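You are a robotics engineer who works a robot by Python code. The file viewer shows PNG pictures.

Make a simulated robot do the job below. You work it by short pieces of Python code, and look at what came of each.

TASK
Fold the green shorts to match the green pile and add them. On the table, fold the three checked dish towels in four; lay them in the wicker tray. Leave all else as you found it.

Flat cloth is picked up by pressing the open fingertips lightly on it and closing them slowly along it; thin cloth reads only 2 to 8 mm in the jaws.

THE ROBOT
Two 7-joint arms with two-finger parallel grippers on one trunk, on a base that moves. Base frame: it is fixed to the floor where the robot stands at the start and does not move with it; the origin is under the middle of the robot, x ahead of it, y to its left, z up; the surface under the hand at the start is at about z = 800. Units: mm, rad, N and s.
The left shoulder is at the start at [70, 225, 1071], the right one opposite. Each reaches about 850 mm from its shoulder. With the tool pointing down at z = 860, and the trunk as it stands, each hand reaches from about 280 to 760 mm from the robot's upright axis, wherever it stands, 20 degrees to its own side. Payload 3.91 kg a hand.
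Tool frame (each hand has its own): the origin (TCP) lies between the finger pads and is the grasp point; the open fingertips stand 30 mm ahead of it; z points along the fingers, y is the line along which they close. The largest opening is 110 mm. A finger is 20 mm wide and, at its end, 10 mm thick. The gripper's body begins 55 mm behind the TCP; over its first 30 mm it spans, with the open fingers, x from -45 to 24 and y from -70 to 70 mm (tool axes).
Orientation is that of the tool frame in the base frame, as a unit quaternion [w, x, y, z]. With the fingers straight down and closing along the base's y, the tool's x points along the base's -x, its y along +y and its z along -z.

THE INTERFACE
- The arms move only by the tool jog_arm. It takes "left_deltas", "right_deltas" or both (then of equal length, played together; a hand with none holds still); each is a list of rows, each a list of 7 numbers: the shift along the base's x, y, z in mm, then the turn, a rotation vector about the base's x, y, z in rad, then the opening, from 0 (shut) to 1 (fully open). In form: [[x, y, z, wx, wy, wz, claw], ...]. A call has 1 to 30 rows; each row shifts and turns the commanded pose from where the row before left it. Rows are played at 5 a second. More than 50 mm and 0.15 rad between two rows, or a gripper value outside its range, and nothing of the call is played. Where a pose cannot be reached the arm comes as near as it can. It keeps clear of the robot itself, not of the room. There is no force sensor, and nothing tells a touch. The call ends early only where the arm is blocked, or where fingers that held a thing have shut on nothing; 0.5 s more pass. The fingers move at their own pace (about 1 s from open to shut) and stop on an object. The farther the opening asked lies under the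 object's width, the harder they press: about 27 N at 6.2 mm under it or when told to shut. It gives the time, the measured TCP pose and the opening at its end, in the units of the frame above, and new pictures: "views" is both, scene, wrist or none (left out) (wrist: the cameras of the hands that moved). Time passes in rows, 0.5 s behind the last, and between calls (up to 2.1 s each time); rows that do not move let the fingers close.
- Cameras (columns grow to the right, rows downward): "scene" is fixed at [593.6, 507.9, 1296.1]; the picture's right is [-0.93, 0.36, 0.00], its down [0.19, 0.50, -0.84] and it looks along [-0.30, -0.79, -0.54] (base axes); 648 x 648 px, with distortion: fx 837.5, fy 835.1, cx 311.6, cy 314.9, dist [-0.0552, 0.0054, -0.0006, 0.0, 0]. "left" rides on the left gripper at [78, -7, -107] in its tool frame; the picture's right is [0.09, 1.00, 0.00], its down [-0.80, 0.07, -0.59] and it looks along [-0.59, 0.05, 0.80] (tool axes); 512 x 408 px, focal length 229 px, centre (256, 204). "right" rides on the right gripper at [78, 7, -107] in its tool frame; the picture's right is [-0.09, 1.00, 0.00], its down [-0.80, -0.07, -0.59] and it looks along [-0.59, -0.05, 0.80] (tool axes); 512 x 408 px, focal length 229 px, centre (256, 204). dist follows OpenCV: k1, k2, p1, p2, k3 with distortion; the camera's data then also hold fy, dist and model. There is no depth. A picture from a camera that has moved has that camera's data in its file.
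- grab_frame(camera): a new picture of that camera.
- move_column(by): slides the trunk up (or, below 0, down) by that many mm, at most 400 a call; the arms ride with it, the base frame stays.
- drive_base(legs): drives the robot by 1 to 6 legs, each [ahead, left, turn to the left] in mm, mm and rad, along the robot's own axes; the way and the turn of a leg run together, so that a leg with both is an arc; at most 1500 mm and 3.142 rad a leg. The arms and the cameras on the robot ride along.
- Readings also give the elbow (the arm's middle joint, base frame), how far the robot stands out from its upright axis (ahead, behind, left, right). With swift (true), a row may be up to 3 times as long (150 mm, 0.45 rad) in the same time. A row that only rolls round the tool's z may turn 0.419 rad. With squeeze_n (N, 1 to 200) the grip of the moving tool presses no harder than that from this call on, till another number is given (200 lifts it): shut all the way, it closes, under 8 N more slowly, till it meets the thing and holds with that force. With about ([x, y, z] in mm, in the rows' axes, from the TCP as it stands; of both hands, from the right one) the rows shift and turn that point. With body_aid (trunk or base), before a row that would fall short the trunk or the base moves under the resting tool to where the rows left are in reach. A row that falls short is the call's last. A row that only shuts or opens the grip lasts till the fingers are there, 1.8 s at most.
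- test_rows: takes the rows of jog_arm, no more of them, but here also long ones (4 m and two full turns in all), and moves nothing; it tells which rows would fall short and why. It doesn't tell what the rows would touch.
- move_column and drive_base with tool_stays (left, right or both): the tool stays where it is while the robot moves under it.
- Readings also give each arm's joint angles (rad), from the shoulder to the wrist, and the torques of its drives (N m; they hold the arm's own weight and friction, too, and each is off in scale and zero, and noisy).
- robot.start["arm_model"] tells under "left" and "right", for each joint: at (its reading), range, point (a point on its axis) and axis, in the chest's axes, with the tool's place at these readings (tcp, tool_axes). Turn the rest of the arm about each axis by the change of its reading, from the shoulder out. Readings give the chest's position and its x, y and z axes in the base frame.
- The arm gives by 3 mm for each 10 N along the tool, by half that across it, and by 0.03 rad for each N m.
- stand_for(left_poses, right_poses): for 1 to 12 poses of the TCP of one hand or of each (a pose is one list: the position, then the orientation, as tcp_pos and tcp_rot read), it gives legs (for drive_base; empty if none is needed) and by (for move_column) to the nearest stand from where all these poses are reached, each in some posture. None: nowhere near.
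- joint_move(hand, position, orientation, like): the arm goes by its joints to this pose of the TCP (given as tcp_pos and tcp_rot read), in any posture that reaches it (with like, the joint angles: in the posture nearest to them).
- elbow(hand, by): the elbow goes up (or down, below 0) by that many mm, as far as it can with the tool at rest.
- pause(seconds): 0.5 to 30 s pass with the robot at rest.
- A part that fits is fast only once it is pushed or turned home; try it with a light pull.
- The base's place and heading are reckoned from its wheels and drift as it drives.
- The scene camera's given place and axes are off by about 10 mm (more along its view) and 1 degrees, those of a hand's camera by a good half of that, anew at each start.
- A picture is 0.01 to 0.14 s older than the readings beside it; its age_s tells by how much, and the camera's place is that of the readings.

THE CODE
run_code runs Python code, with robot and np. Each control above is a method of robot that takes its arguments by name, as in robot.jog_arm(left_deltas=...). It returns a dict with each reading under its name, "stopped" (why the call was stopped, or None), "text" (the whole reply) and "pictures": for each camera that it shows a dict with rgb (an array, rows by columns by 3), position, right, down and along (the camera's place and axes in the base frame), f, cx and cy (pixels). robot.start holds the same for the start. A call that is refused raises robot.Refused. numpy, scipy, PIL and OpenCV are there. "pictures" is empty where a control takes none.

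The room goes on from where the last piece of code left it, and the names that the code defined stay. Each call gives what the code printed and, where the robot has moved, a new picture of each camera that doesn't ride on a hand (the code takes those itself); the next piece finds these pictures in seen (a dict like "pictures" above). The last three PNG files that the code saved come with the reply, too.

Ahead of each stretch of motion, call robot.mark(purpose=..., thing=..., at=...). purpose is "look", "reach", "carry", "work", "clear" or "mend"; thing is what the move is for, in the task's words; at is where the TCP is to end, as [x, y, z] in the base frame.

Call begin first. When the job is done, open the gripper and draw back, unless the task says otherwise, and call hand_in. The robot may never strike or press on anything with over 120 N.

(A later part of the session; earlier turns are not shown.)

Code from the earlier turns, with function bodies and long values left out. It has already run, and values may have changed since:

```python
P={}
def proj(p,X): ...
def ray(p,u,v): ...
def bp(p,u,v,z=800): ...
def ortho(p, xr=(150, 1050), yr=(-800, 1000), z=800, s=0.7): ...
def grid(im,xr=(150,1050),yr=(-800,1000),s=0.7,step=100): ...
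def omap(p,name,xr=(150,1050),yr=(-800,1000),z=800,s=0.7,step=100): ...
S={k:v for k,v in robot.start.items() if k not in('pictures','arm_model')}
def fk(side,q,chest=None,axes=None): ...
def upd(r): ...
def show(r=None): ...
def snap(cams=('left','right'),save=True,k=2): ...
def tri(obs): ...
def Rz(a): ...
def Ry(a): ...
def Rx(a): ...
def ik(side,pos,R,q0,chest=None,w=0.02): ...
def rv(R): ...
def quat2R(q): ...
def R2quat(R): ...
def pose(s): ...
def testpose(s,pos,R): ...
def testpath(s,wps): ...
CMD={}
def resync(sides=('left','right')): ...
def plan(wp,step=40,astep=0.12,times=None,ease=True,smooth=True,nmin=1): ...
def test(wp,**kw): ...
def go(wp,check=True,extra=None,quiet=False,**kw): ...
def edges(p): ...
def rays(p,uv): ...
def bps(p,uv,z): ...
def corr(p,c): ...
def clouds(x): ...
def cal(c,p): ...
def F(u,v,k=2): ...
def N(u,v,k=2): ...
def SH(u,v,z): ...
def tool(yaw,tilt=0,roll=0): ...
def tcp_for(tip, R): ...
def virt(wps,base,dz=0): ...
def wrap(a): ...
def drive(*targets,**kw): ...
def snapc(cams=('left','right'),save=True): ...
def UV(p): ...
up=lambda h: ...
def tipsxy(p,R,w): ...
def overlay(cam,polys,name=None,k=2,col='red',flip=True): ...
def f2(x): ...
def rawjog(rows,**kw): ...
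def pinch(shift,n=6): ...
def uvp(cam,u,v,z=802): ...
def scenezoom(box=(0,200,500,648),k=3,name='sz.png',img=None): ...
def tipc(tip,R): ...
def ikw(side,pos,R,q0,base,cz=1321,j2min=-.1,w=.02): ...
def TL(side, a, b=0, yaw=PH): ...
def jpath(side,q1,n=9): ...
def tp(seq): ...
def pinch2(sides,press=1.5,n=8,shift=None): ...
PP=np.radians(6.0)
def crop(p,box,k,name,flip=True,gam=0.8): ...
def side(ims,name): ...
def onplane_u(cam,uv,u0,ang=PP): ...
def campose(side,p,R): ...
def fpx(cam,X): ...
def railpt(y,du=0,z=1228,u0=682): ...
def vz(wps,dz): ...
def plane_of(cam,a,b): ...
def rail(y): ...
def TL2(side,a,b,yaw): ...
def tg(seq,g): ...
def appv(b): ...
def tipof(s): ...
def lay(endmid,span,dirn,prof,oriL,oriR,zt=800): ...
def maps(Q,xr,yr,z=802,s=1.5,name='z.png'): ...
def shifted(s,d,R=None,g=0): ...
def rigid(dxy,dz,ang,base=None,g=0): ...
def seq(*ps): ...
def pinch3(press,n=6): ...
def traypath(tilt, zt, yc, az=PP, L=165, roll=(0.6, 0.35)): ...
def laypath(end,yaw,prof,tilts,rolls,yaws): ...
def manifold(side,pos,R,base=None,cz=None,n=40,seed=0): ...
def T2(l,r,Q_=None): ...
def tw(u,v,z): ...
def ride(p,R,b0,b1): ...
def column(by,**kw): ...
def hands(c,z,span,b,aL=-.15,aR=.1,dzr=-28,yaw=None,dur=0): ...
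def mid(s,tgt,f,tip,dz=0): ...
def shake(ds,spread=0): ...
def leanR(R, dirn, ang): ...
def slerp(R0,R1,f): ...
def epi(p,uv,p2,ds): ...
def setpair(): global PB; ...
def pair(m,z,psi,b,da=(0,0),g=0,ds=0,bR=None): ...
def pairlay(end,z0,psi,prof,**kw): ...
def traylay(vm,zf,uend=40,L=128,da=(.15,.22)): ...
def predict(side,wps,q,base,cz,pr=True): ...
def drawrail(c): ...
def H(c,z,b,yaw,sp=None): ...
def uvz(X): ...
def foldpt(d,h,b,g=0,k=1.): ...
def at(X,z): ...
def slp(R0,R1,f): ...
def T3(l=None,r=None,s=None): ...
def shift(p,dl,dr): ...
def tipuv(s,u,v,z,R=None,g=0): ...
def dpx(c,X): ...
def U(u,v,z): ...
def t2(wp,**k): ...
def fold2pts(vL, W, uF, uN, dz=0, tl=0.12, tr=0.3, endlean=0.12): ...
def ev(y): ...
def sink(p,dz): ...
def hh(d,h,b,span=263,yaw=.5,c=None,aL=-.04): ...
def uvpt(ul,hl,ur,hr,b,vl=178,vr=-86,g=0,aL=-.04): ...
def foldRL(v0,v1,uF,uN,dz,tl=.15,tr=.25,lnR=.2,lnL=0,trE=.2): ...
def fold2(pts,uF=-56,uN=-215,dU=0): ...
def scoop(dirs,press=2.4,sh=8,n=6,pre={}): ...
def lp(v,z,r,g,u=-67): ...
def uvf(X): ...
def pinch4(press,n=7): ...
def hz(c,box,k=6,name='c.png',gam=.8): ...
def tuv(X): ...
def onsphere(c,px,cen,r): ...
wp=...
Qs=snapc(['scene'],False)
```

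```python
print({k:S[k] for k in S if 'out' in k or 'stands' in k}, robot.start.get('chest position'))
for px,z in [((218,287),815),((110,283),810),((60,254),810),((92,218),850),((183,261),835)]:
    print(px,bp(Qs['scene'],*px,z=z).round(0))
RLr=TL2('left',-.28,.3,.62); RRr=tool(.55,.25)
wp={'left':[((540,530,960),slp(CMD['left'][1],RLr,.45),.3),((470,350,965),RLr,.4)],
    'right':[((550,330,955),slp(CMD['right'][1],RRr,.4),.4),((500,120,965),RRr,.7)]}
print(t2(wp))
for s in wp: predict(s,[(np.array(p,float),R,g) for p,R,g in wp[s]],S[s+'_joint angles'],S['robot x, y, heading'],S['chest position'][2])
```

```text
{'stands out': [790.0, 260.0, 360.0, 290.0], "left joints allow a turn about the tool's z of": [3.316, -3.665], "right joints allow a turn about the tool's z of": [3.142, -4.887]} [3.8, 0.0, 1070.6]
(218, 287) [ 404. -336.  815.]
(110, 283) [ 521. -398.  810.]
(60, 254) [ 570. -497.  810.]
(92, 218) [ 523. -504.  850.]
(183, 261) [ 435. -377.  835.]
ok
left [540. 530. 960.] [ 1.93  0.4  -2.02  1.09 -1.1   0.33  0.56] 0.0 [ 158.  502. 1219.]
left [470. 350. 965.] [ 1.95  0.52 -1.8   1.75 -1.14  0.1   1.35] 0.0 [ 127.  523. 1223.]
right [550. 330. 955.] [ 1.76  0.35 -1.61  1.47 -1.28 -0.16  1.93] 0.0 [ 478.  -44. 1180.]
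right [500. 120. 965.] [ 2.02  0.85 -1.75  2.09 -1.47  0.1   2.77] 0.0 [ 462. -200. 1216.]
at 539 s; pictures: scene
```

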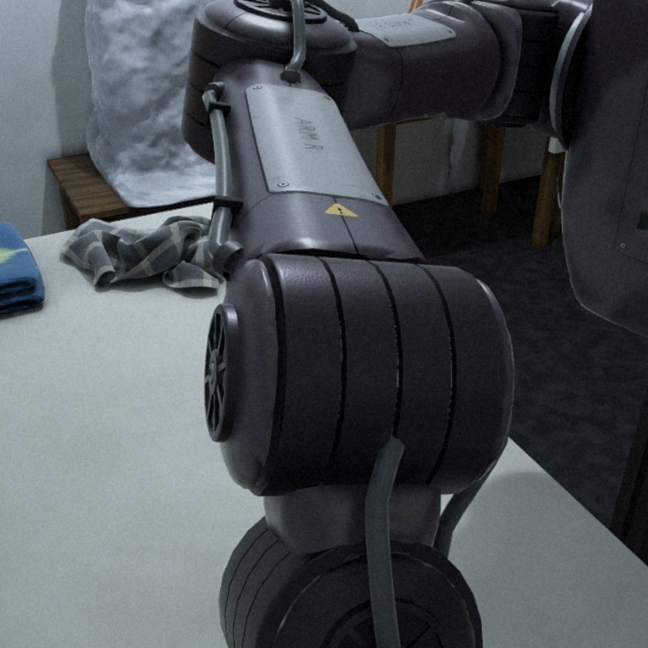

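```python
RRr=tool(.66,.25)
wp={'left':[((540,530,965),slp(CMD['left'][1],RLr,.45),.3),((470,350,985),RLr,.4)],
    'right':[((550,330,965),slp(CMD['right'][1],RRr,.4),.45),((505,110,985),RRr,.8)]}
robot.mark(purpose='clear',thing='orange checked dish towel',at=[470,350,985])
go(wp,step=42,astep=.13)
robot.mark(purpose='reach',thing='grey checked dish towel',at=[400,-350,985])
drive((12,-60,-.33))
print(S['left_elbow'],S['right_elbow'])
Q=snapc(['scene','left','right'],True)
```

```text
left 10 rows; at [469.3 349.7 985.7] err [-0.7 -0.3  0.7] rot [-0.002 -0.001  0.001] w 44.5 q [1.939, 0.541, -1.695, 1.765, -1.23, 0.091, 1.347]
right 10 rows; at [504.9 109.2 985.6] err [-0.1 -0.8  0.6] rot [-0.    -0.003  0.003] w 88.0 q [2.328, 0.859, -2.033, 2.14, -1.304, 0.248, 2.658]
base [  9.1   -56.     -0.333] stopped None t 544.9 L [531.6, -193.5, 985.8] R [377.3, -380.6, 985.1] 44.5 88.0
[435.0, 181.0, 1220.0] [85.0, -547.0, 1264.0]
at 545 s; pictures: scene, scene.png, left.png, right.png
```

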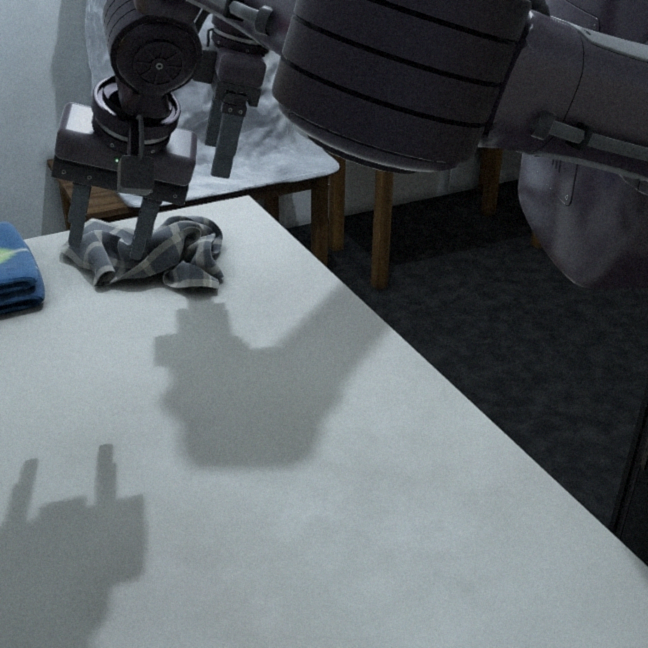

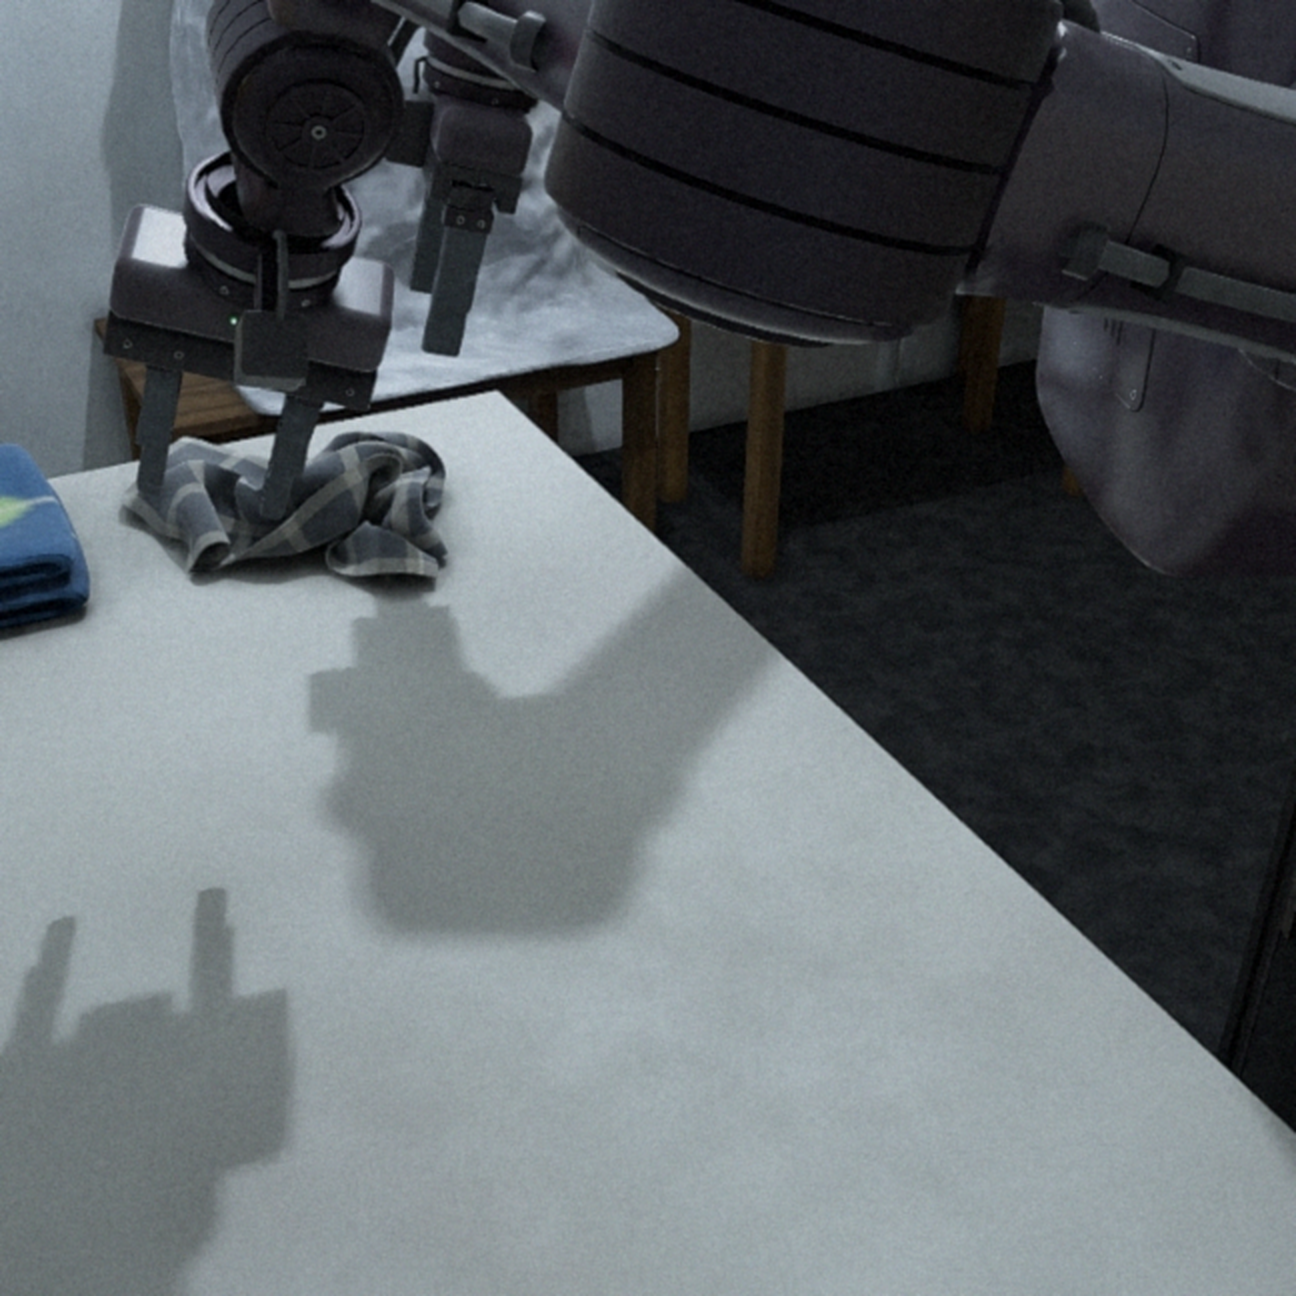

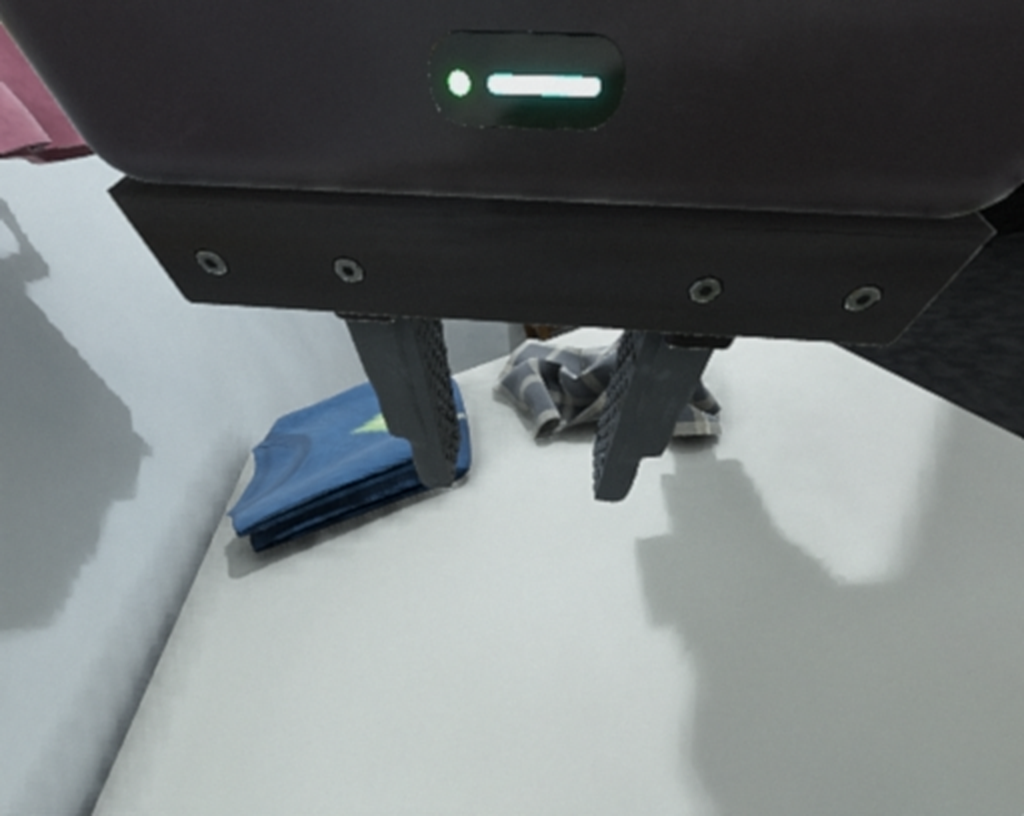

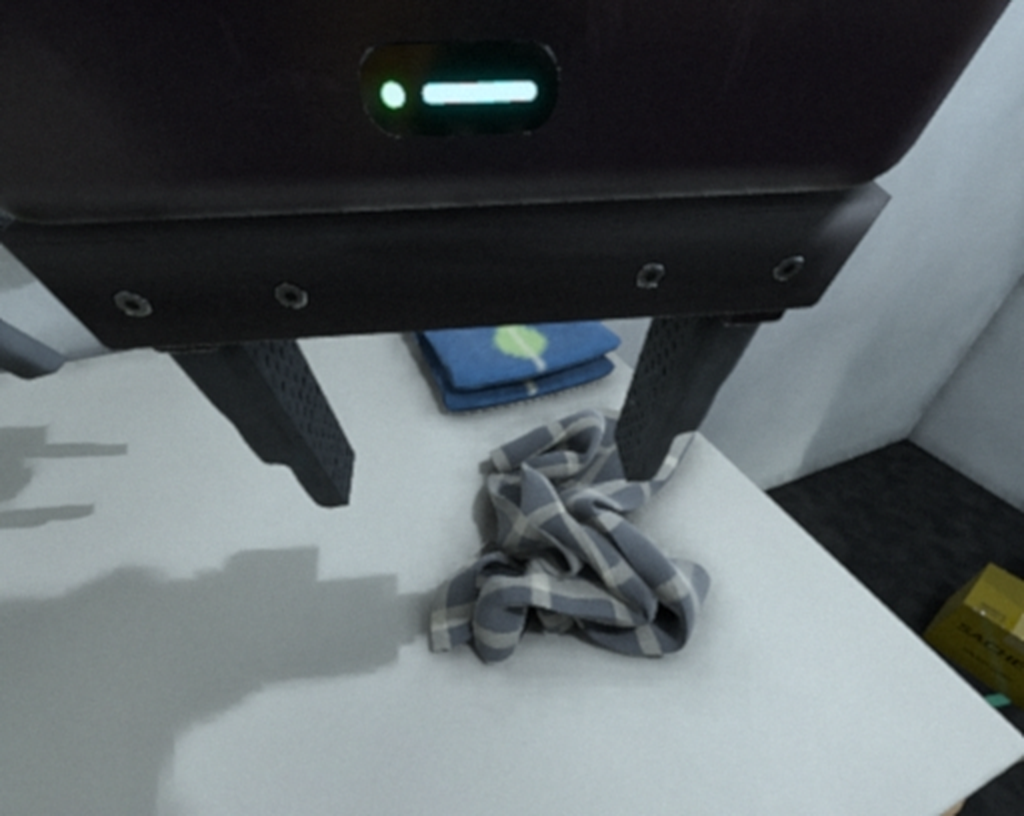

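```python
crop(P['right'],(410,390,730,680),4,'c.png'); crop(P['left'],(480,325,740,460),5,'d.png')
scenezoom((50,200,240,310),7,'e.png',img=P['scene'])
print(T3(l=(718,433),r=(432,650),s=(435,574)))
```

```text
(array([ 401.3, -347.1,  806.9]), 3.1)
at 545 s; pictures: c.png, d.png, e.png
```

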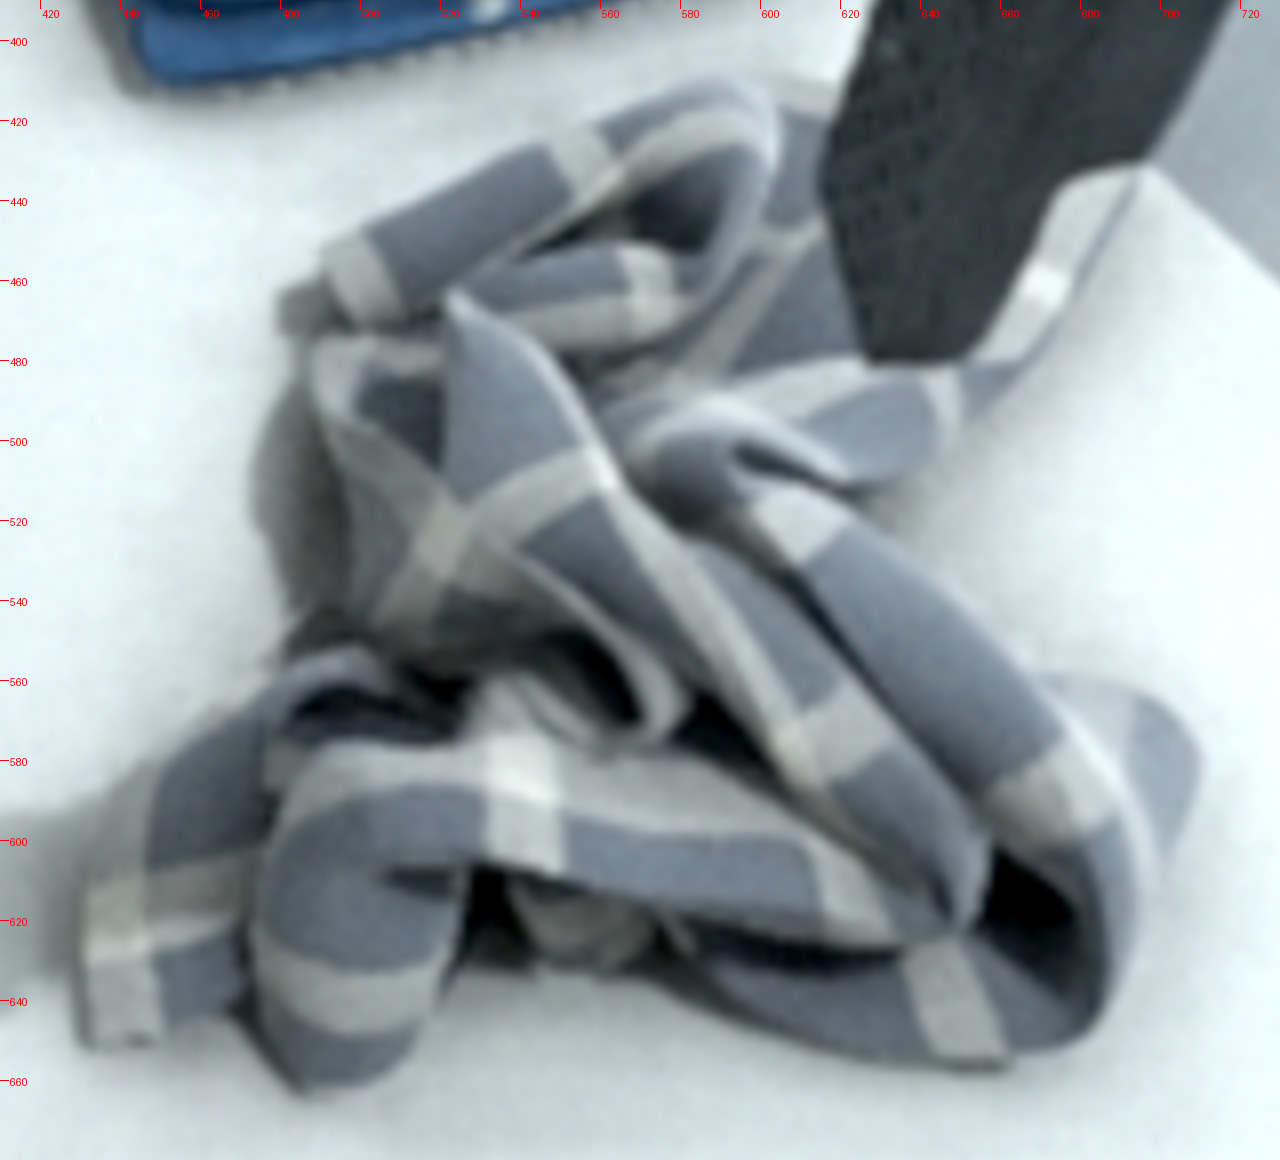

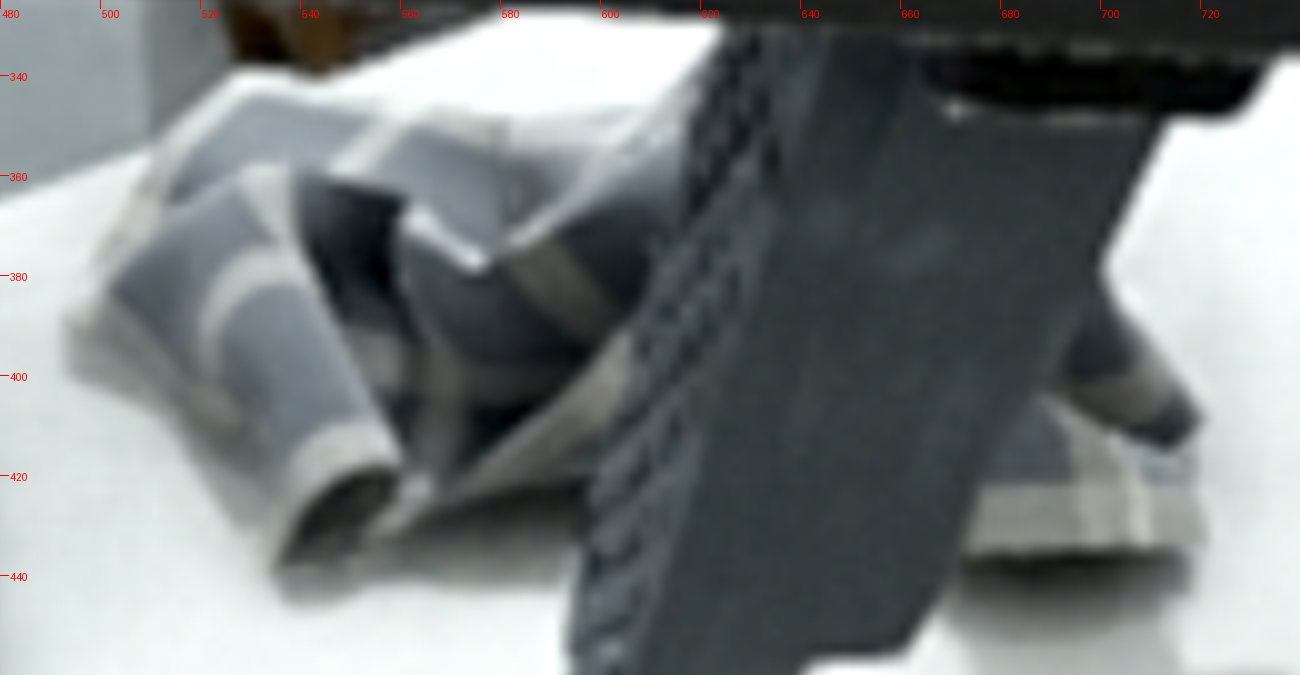

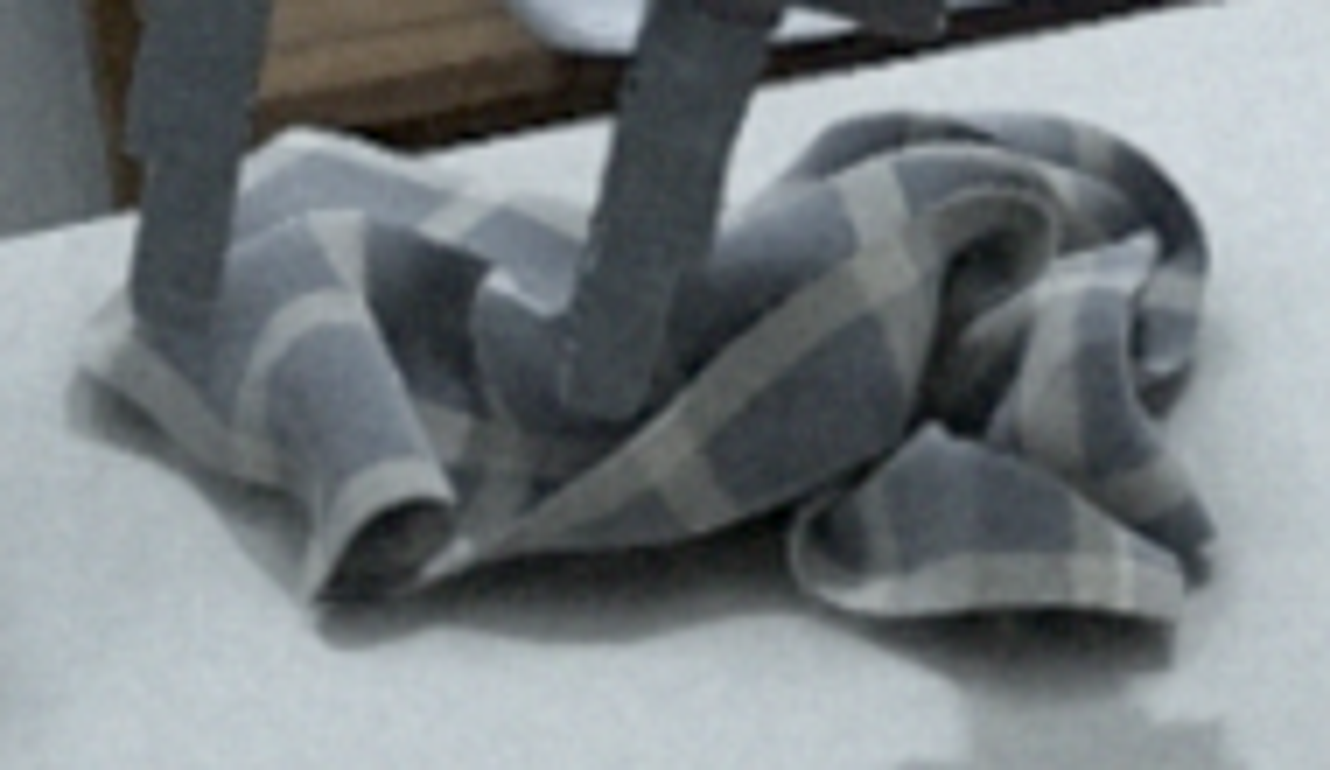

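```python
print(T2((718,433),(432,650)),T2((708,429),(438,625)),T2((698,429),(439,615)))
for px in [(431,651),(431,615),(440,590),(450,649),(469,642),(473,610),(486,661)]:
    print(px,bp(Q['right'],*F(*px),z=810).round(0))
print('D',T2((527,339),(697,432)))
YG=-.25
for a,b in [(0,0),(-.1,.1),(-.2,.1),(-.3,.15)]:
    R=TL2('left',a,b,YG)
    print(a,b,t2({'left':[(tipc((450,-300,900),R),R,.32),(tipc((408,-356,802),R),R,.32)],'right':[((330,-500,1000),CMD['right'][1],.4),((330,-500,1000),CMD['right'][1],.4)]}))
```

```text
(array([ 401.4, -347. ,  805.3]), [array([-1.8, -0.7]), array([-1.2,  2.5])]) (array([ 409.6, -351. ,  810.5]), [array([-0.2, -0.1]), array([-0.1,  0.3])]) (array([ 415.7, -353. ,  810.9]), [array([-0.7, -0.3]), array([-0.5,  1. ])])
(431, 651) [ 397. -345.  810.]
(431, 615) [ 416. -348.  810.]
(440, 590) [ 430. -355.  810.]
(450, 649) [ 395. -355.  810.]
(469, 642) [ 396. -366.  810.]
(473, 610) [ 413. -372.  810.]
(486, 661) [ 383. -373.  810.]
D (array([ 517.7, -588.7,  807.5]), [array([-1.3, -1.2]), array([-0.6,  2.5])])
0 0 8 rows: left hand would fall short: row 8 (row 8: the arm would meet the robot's body; short by 16.0 mm and 0.0 rad; no clear posture reaches the last pose from here; it does with the base -71.0 mm ahead and -71.0 to the left; it 
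-0.1 0.1 ok
-0.2 0.1 ok
-0.3 0.15 ok
at 545 s; pictures: scene
```

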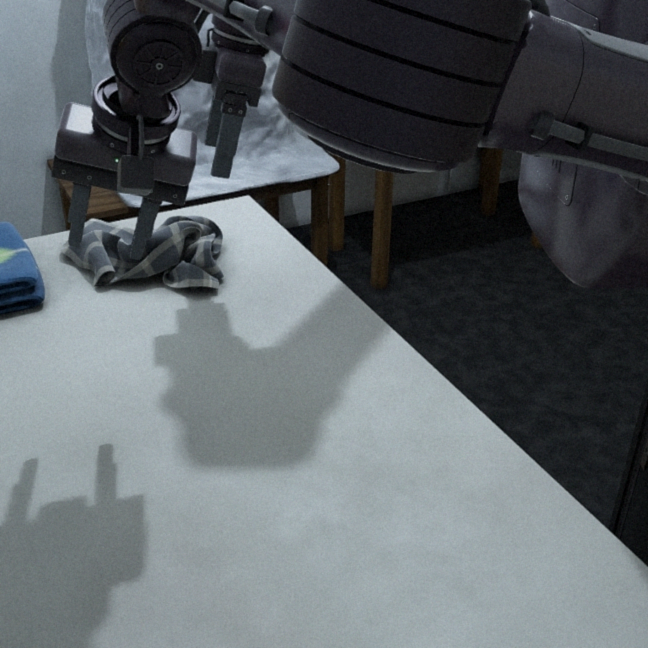

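```python
YG=-.12; RG=TL2('left',-.13,.1,YG)
RV=tool(.15,.3)
wp={'left':[(tipc((470,-260,915),slp(CMD['left'][1],RG,.5)),slp(CMD['left'][1],RG,.5),.36),(tipc((408,-350,850),RG),RG,.33)],
    'right':[((345,-450,995),slp(CMD['right'][1],RV,.5),.6),((325,-495,1000),RV,.5)]}
print(t2(wp))
robot.mark(purpose='reach',thing='grey checked dish towel',at=[408,-354,831])
go(wp,step=38)
Q=snapc(['left','right'],True)
crop(P['left'],(360,330,700,640),3,'c.png')
```

```text
ok
left 7 rows; at [ 405.6 -345.9  879.2] err [ 0.1 -0.1 -0.4] rot [-0.    -0.001  0.003] w 35.5 q [1.843, -0.161, -1.847, 1.344, -1.201, 0.208, 1.752]
right 7 rows; at [ 325.1 -495.3 1000.1] err [ 0.1 -0.3  0.1] rot [-0.002 -0.    -0.001] w 56.0 q [2.466, 1.309, -2.108, 2.1, -1.459, 0.262, 1.874]
at 547 s; pictures: scene, left.png, right.png, c.png
```

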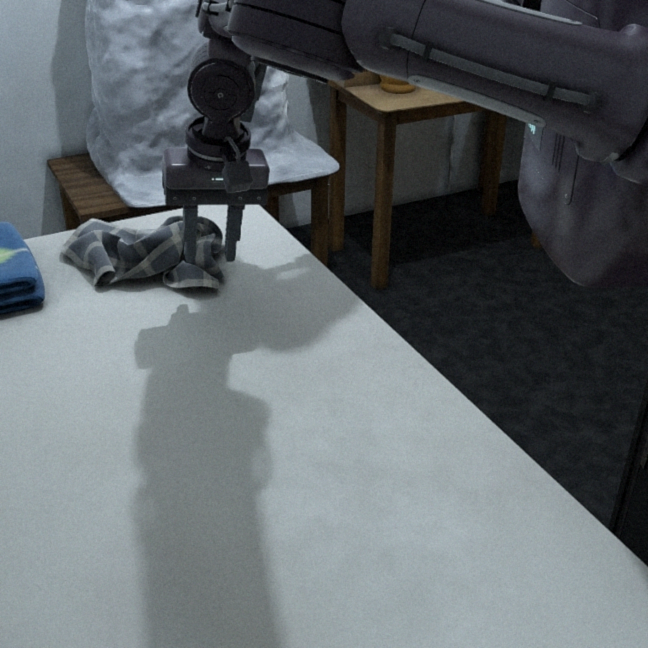

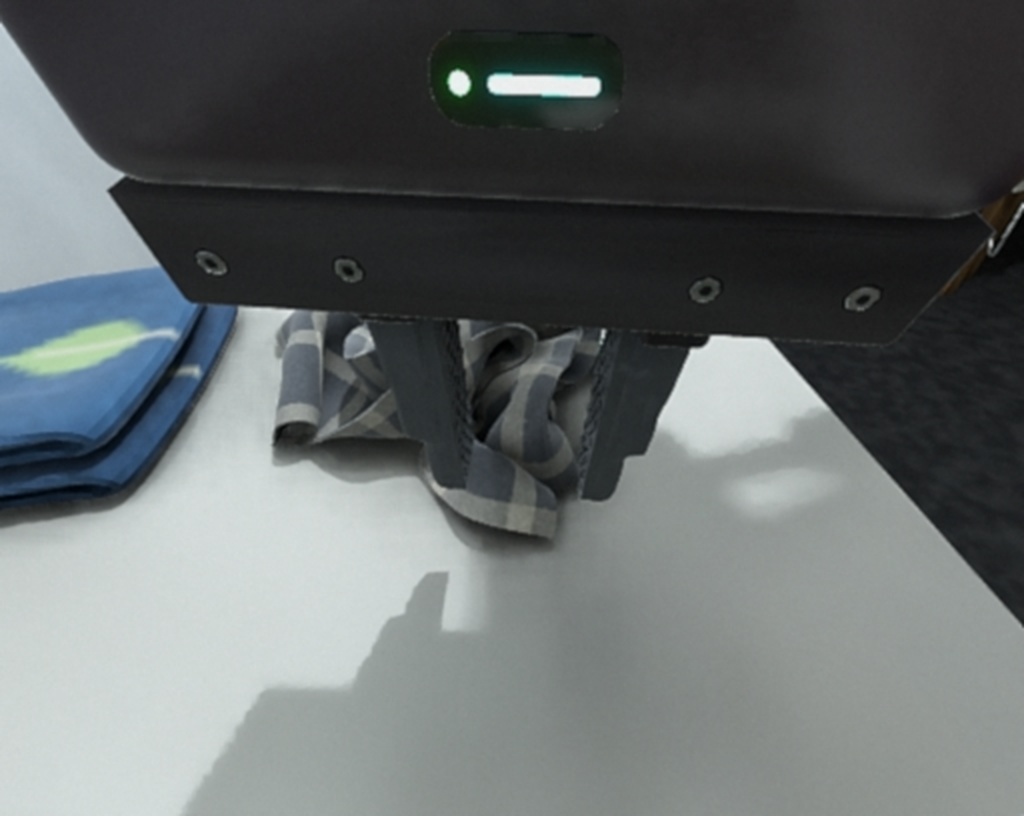

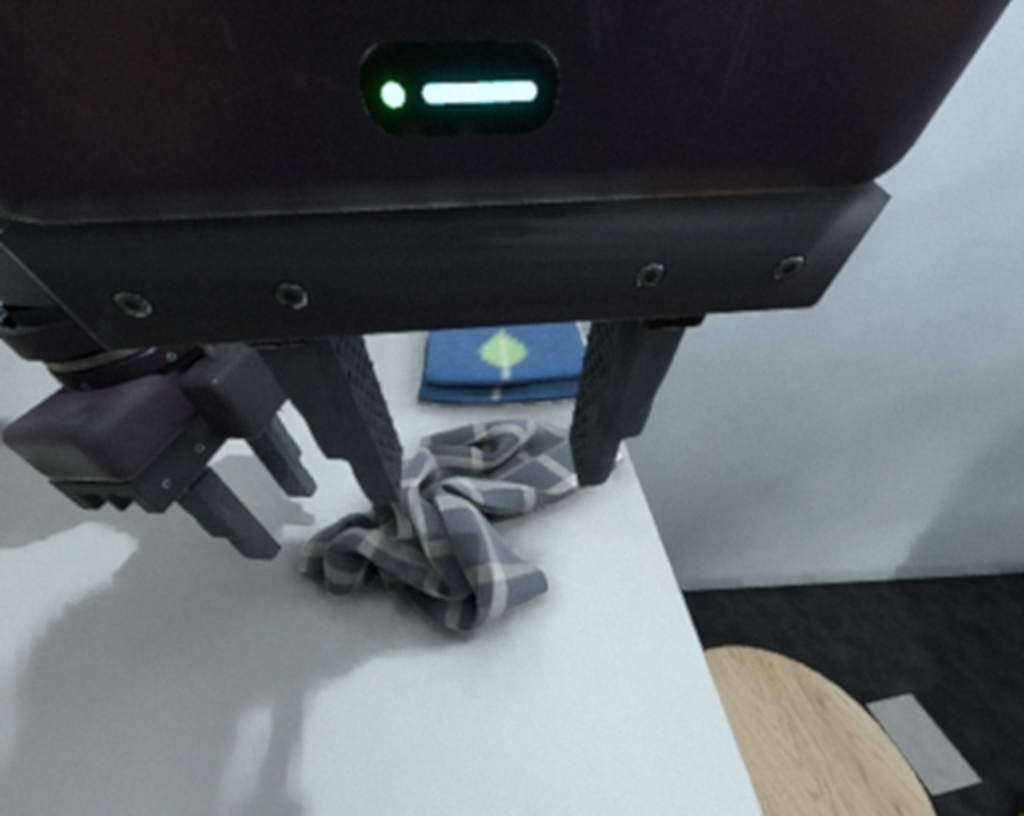

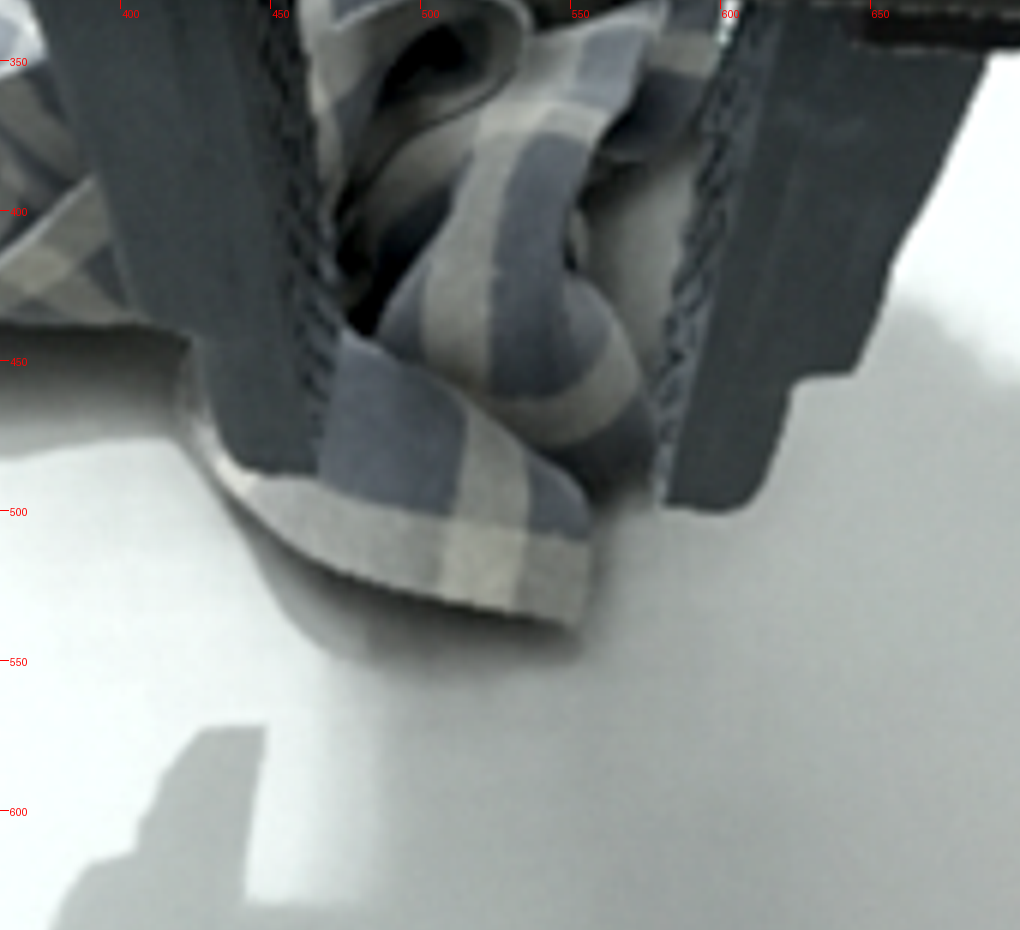

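```python
print(T3(l=(552,539),s=(435,575)), T3(l=(520,520),s=(415,570)))
for px,z in [((552,539),807),((557,497),810),((520,520),811),((470,520),813),((475,440),825),((585,480),806),((548,552),800)]:
    print(px,bp(Q['left'],*F(*px),z=z).round(1))
print(tipof('left'))
```

```text
Traceback (most recent call last):
  File "code277", line 2, in <module>
    print(T3(l=(552,539),s=(435,575)), T3(l=(520,520),s=(415,570)))
          ~~^^^^^^^^^^^^^^^^^^^^^^^^^
  File "code204", line 5, in T3
    if s: ob.append((Q['scene'],s[0]/2,s[1]/2))
                     ~^^^^^^^^^
KeyError: 'scene'
at 547 s; pictures: none, as the robot has not moved
```

```python
Q['scene']=Qs['scene']
print(T3(l=(552,539),s=(435,576)), T3(l=(520,520),s=(415,570)))
for px,z in [((552,539),807),((557,497),810),((520,520),811),((470,520),813),((475,440),825),((585,480),806),((548,552),800)]:
    print(px,bp(Q['left'],*F(*px),z=z).round(1))
print(tipof('left'))
```

```text
(array([ 401.1, -345.4,  807.7]), 1.1) (array([ 412.3, -352.9,  810.2]), 0.1)
(552, 539) [ 400.2 -345.4  807. ]
(557, 497) [ 396.7 -362.7  810. ]
(520, 520) [ 412.4 -352.5  811. ]
(470, 520) [ 432.3 -352.8  813. ]
(475, 440) [ 429.6 -384.5  825. ]
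(585, 480) [ 383.6 -373.1  806. ]
(548, 552) [ 402.2 -343.7  800. ]
[ 408. -350.  850.]
at 547 s; pictures: none, as the robot has not moved
```

```python
for a,b in [(-.06,0),(-.09,0),(-.12,0),(-.09,.03),(-.15,0)]:
    R=TL2('left',a,b,YG)
    print(a,b,t2({'left':[(tipc((410,-355.5,798),R),R,.33)]}))
```

```text
-0.06 0 ok
-0.09 0 ok
-0.12 0 ok
-0.09 0.03 ok
-0.15 0 ok
at 547 s; pictures: scene
```

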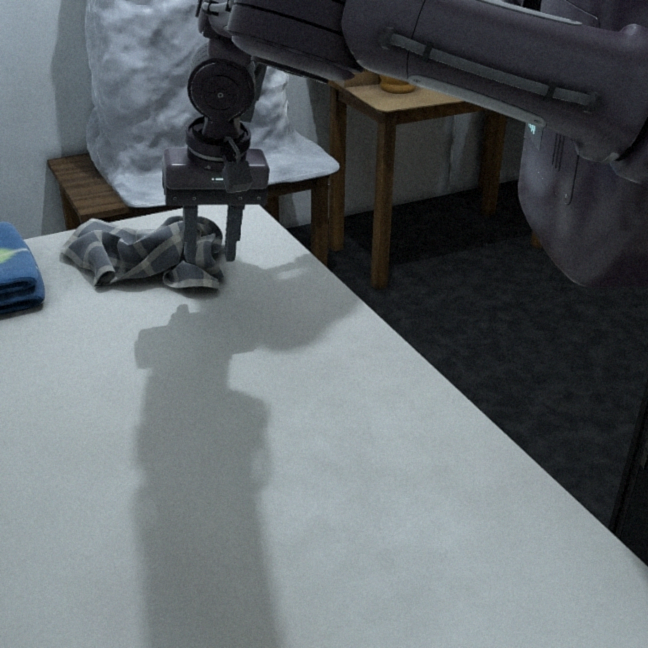

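```python
RG=TL2('left',-.07,0,YG)
go({'left':[(tipc((409,-355,822),RG),RG,.33),(tipc((409.5,-356,802),RG),RG,.33)]},step=18)
Q=snapc(['left'],True)
crop(P['left'],(380,360,680,600),4,'c.png')
```

```text
left 4 rows; at [ 409.8 -354.5  832.7] err [ 0.  -0.6  0.8] rot [0.001 0.    0.002] w 35.5 q [1.74, -0.271, -1.927, 1.112, -1.201, 0.314, 1.641]
at 548 s; pictures: scene, left.png, c.png
```

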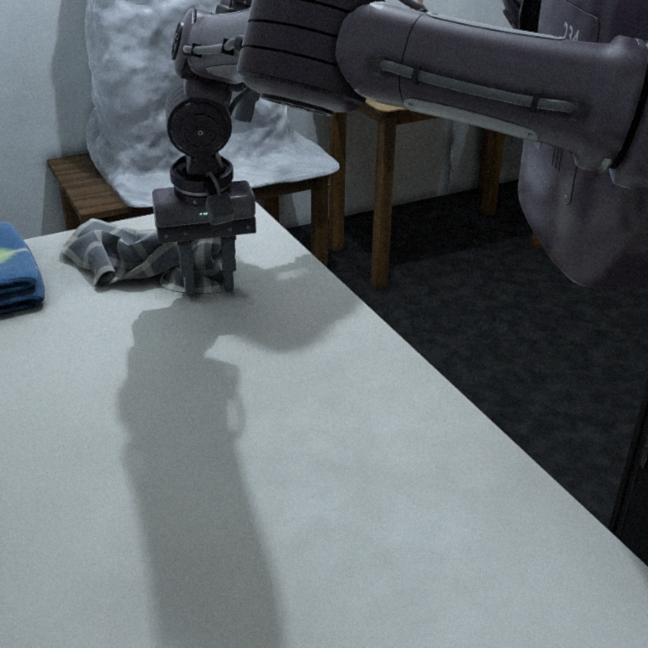

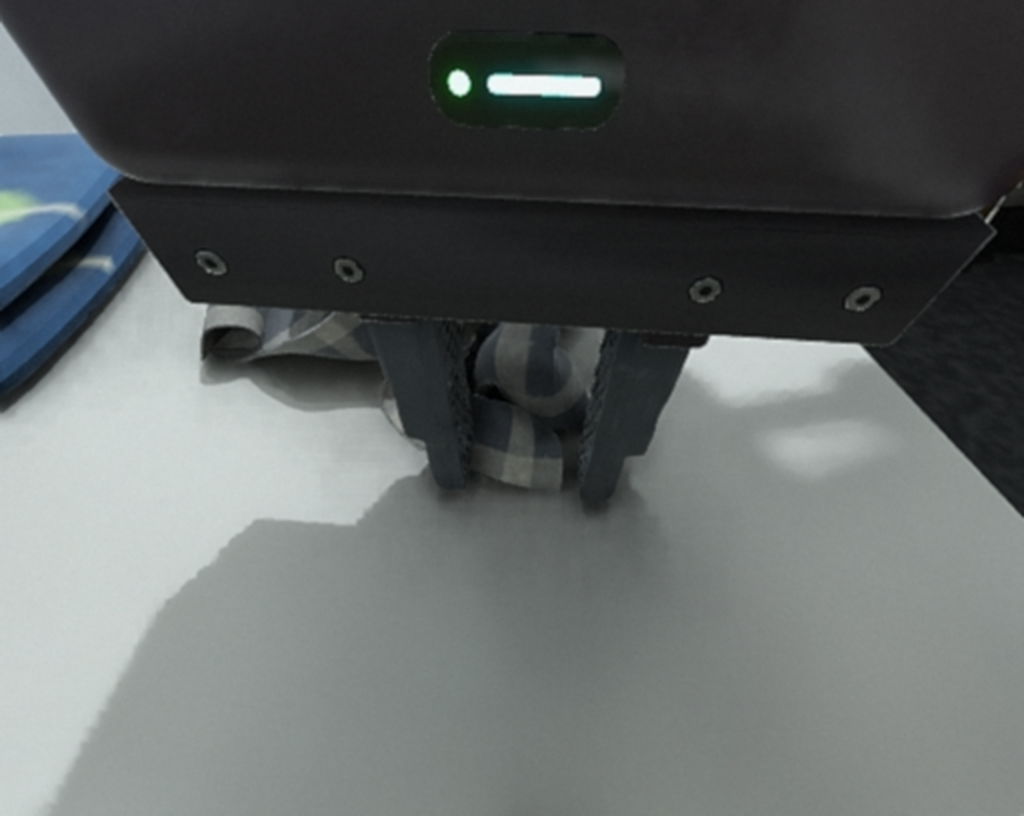

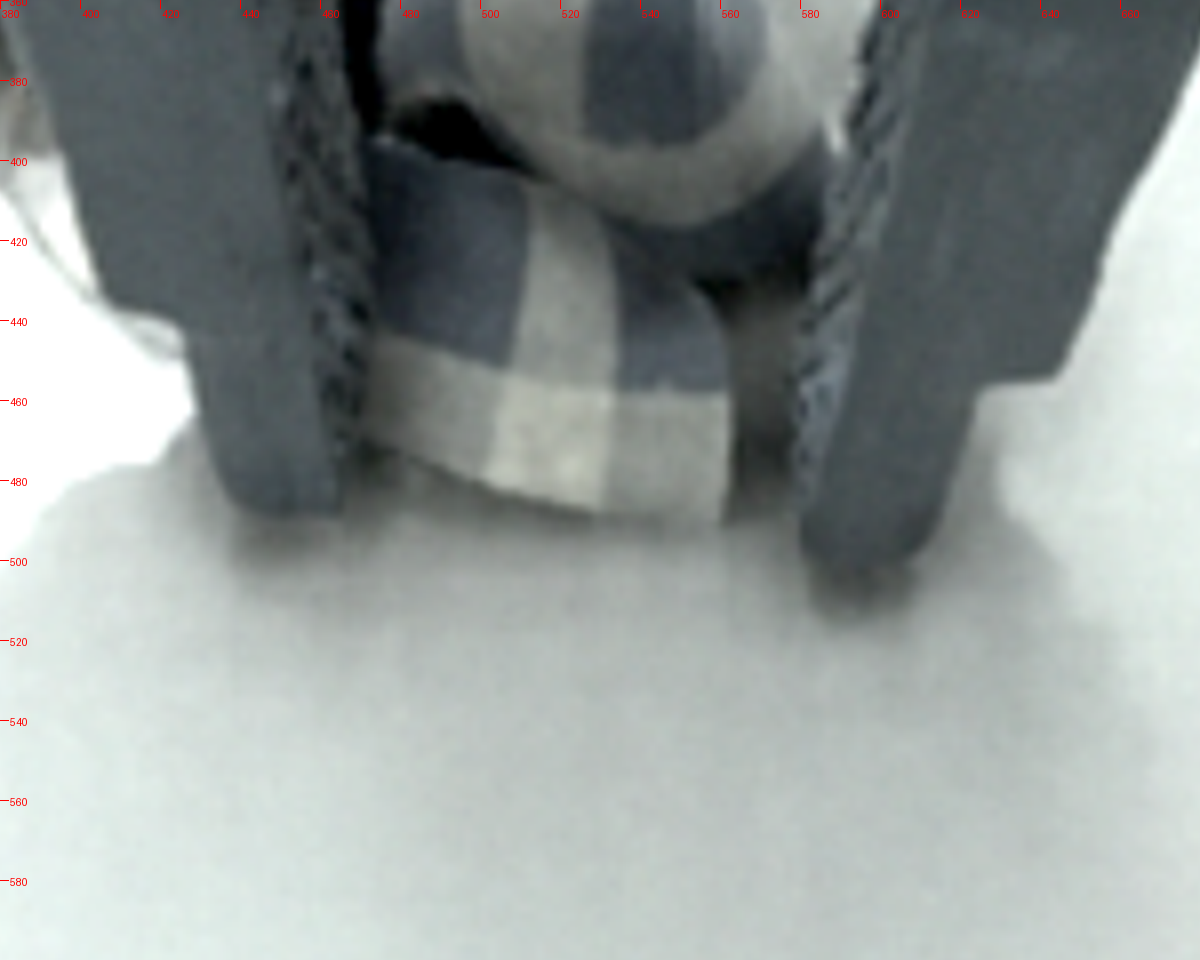

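```python
dG=Rz(YG)@np.array([1.,0,0])
scoop({'left':dG},press=3.0,sh=6,n=7,pre={'left':[0,-2,0]})
Q=snapc(['left'],True)
crop(P['left'],(380,360,680,600),4,'c.png')
```

```text
left at [ 416.3 -356.6  831.8] err [0.6 0.  2.9] w 2.0 stopped None
at 552 s; pictures: scene, left.png, c.png
```

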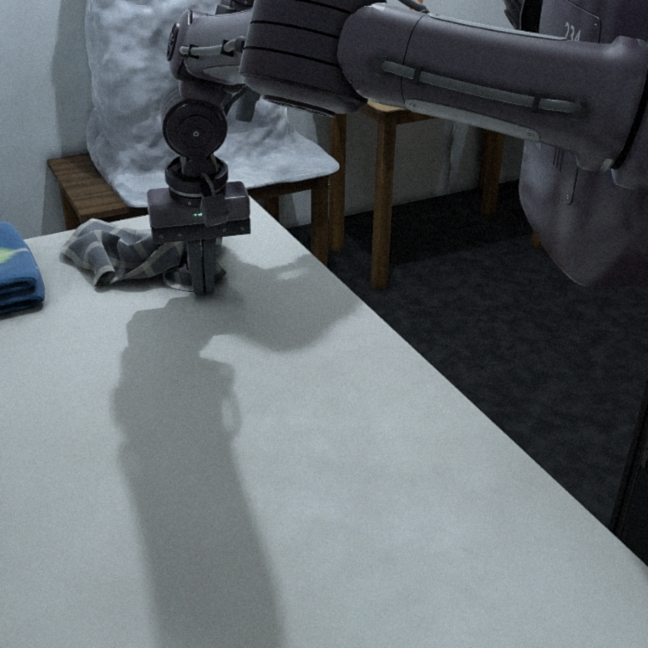

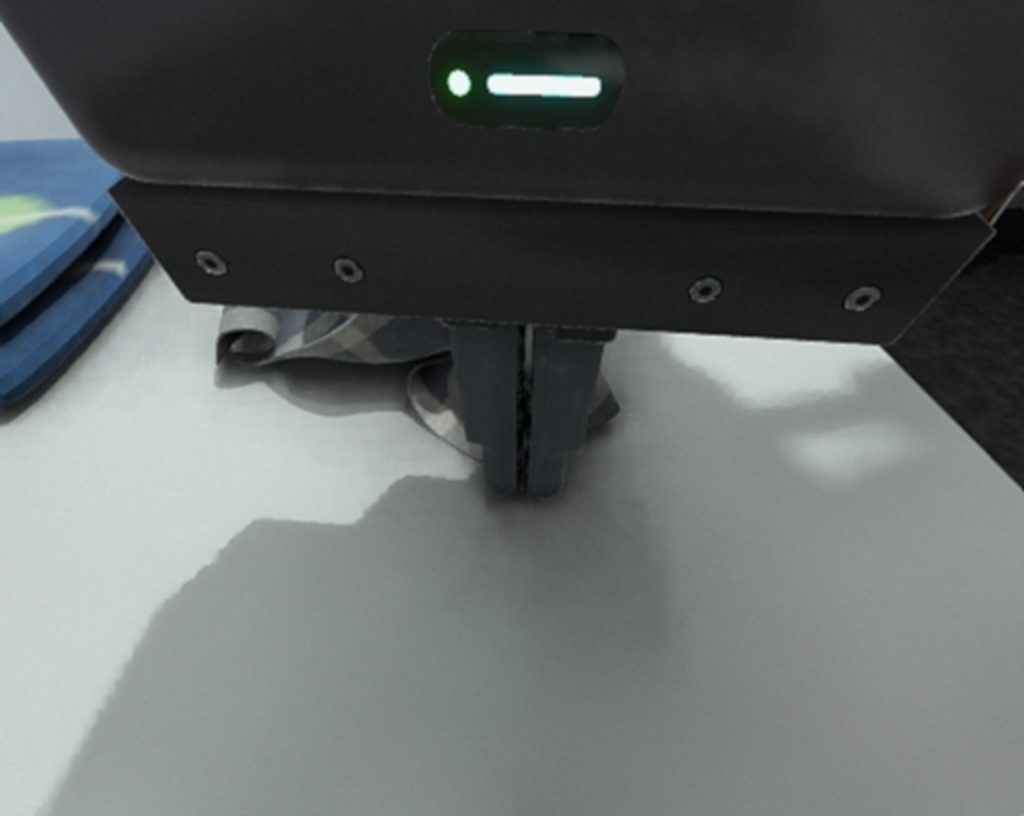

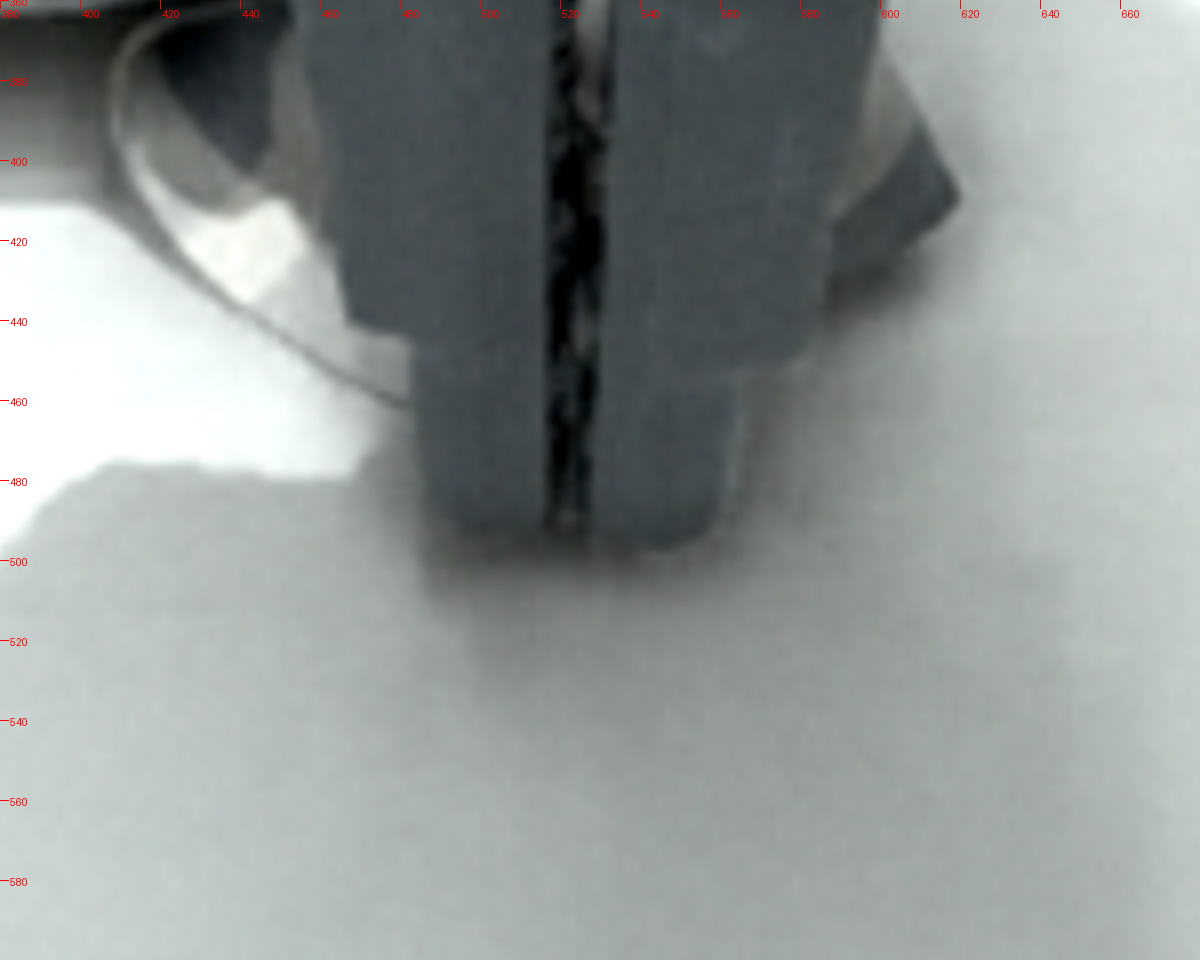

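```python
robot.mark(purpose='work',thing='grey checked dish towel',at=[485,-225,1345])
RH=TL2('left',-.15,.9,-.343)
R1=slp(RG,RH,.25)
wp={'left':[(tipc((425,-350,870),R1),R1,0),(tipc((460,-310,960),slp(RG,RH,.65)),slp(RG,RH,.65),0),(tipc((508,-229,1025),RH),RH,0)]}
print(t2(wp))
go(wp,step=32,astep=.11)
Q=snapc(['scene','left','right'],True)
```

```text
ok
left 11 rows; at [ 488.6 -217.2 1042.8] err [ 1.  -0.2 -0.6] rot [ 0.001 -0.001  0.004] w 2.0 q [2.274, 0.368, -1.874, 2.126, -1.183, -0.379, 1.684]
at 555 s; pictures: scene, scene.png, left.png, right.png
```

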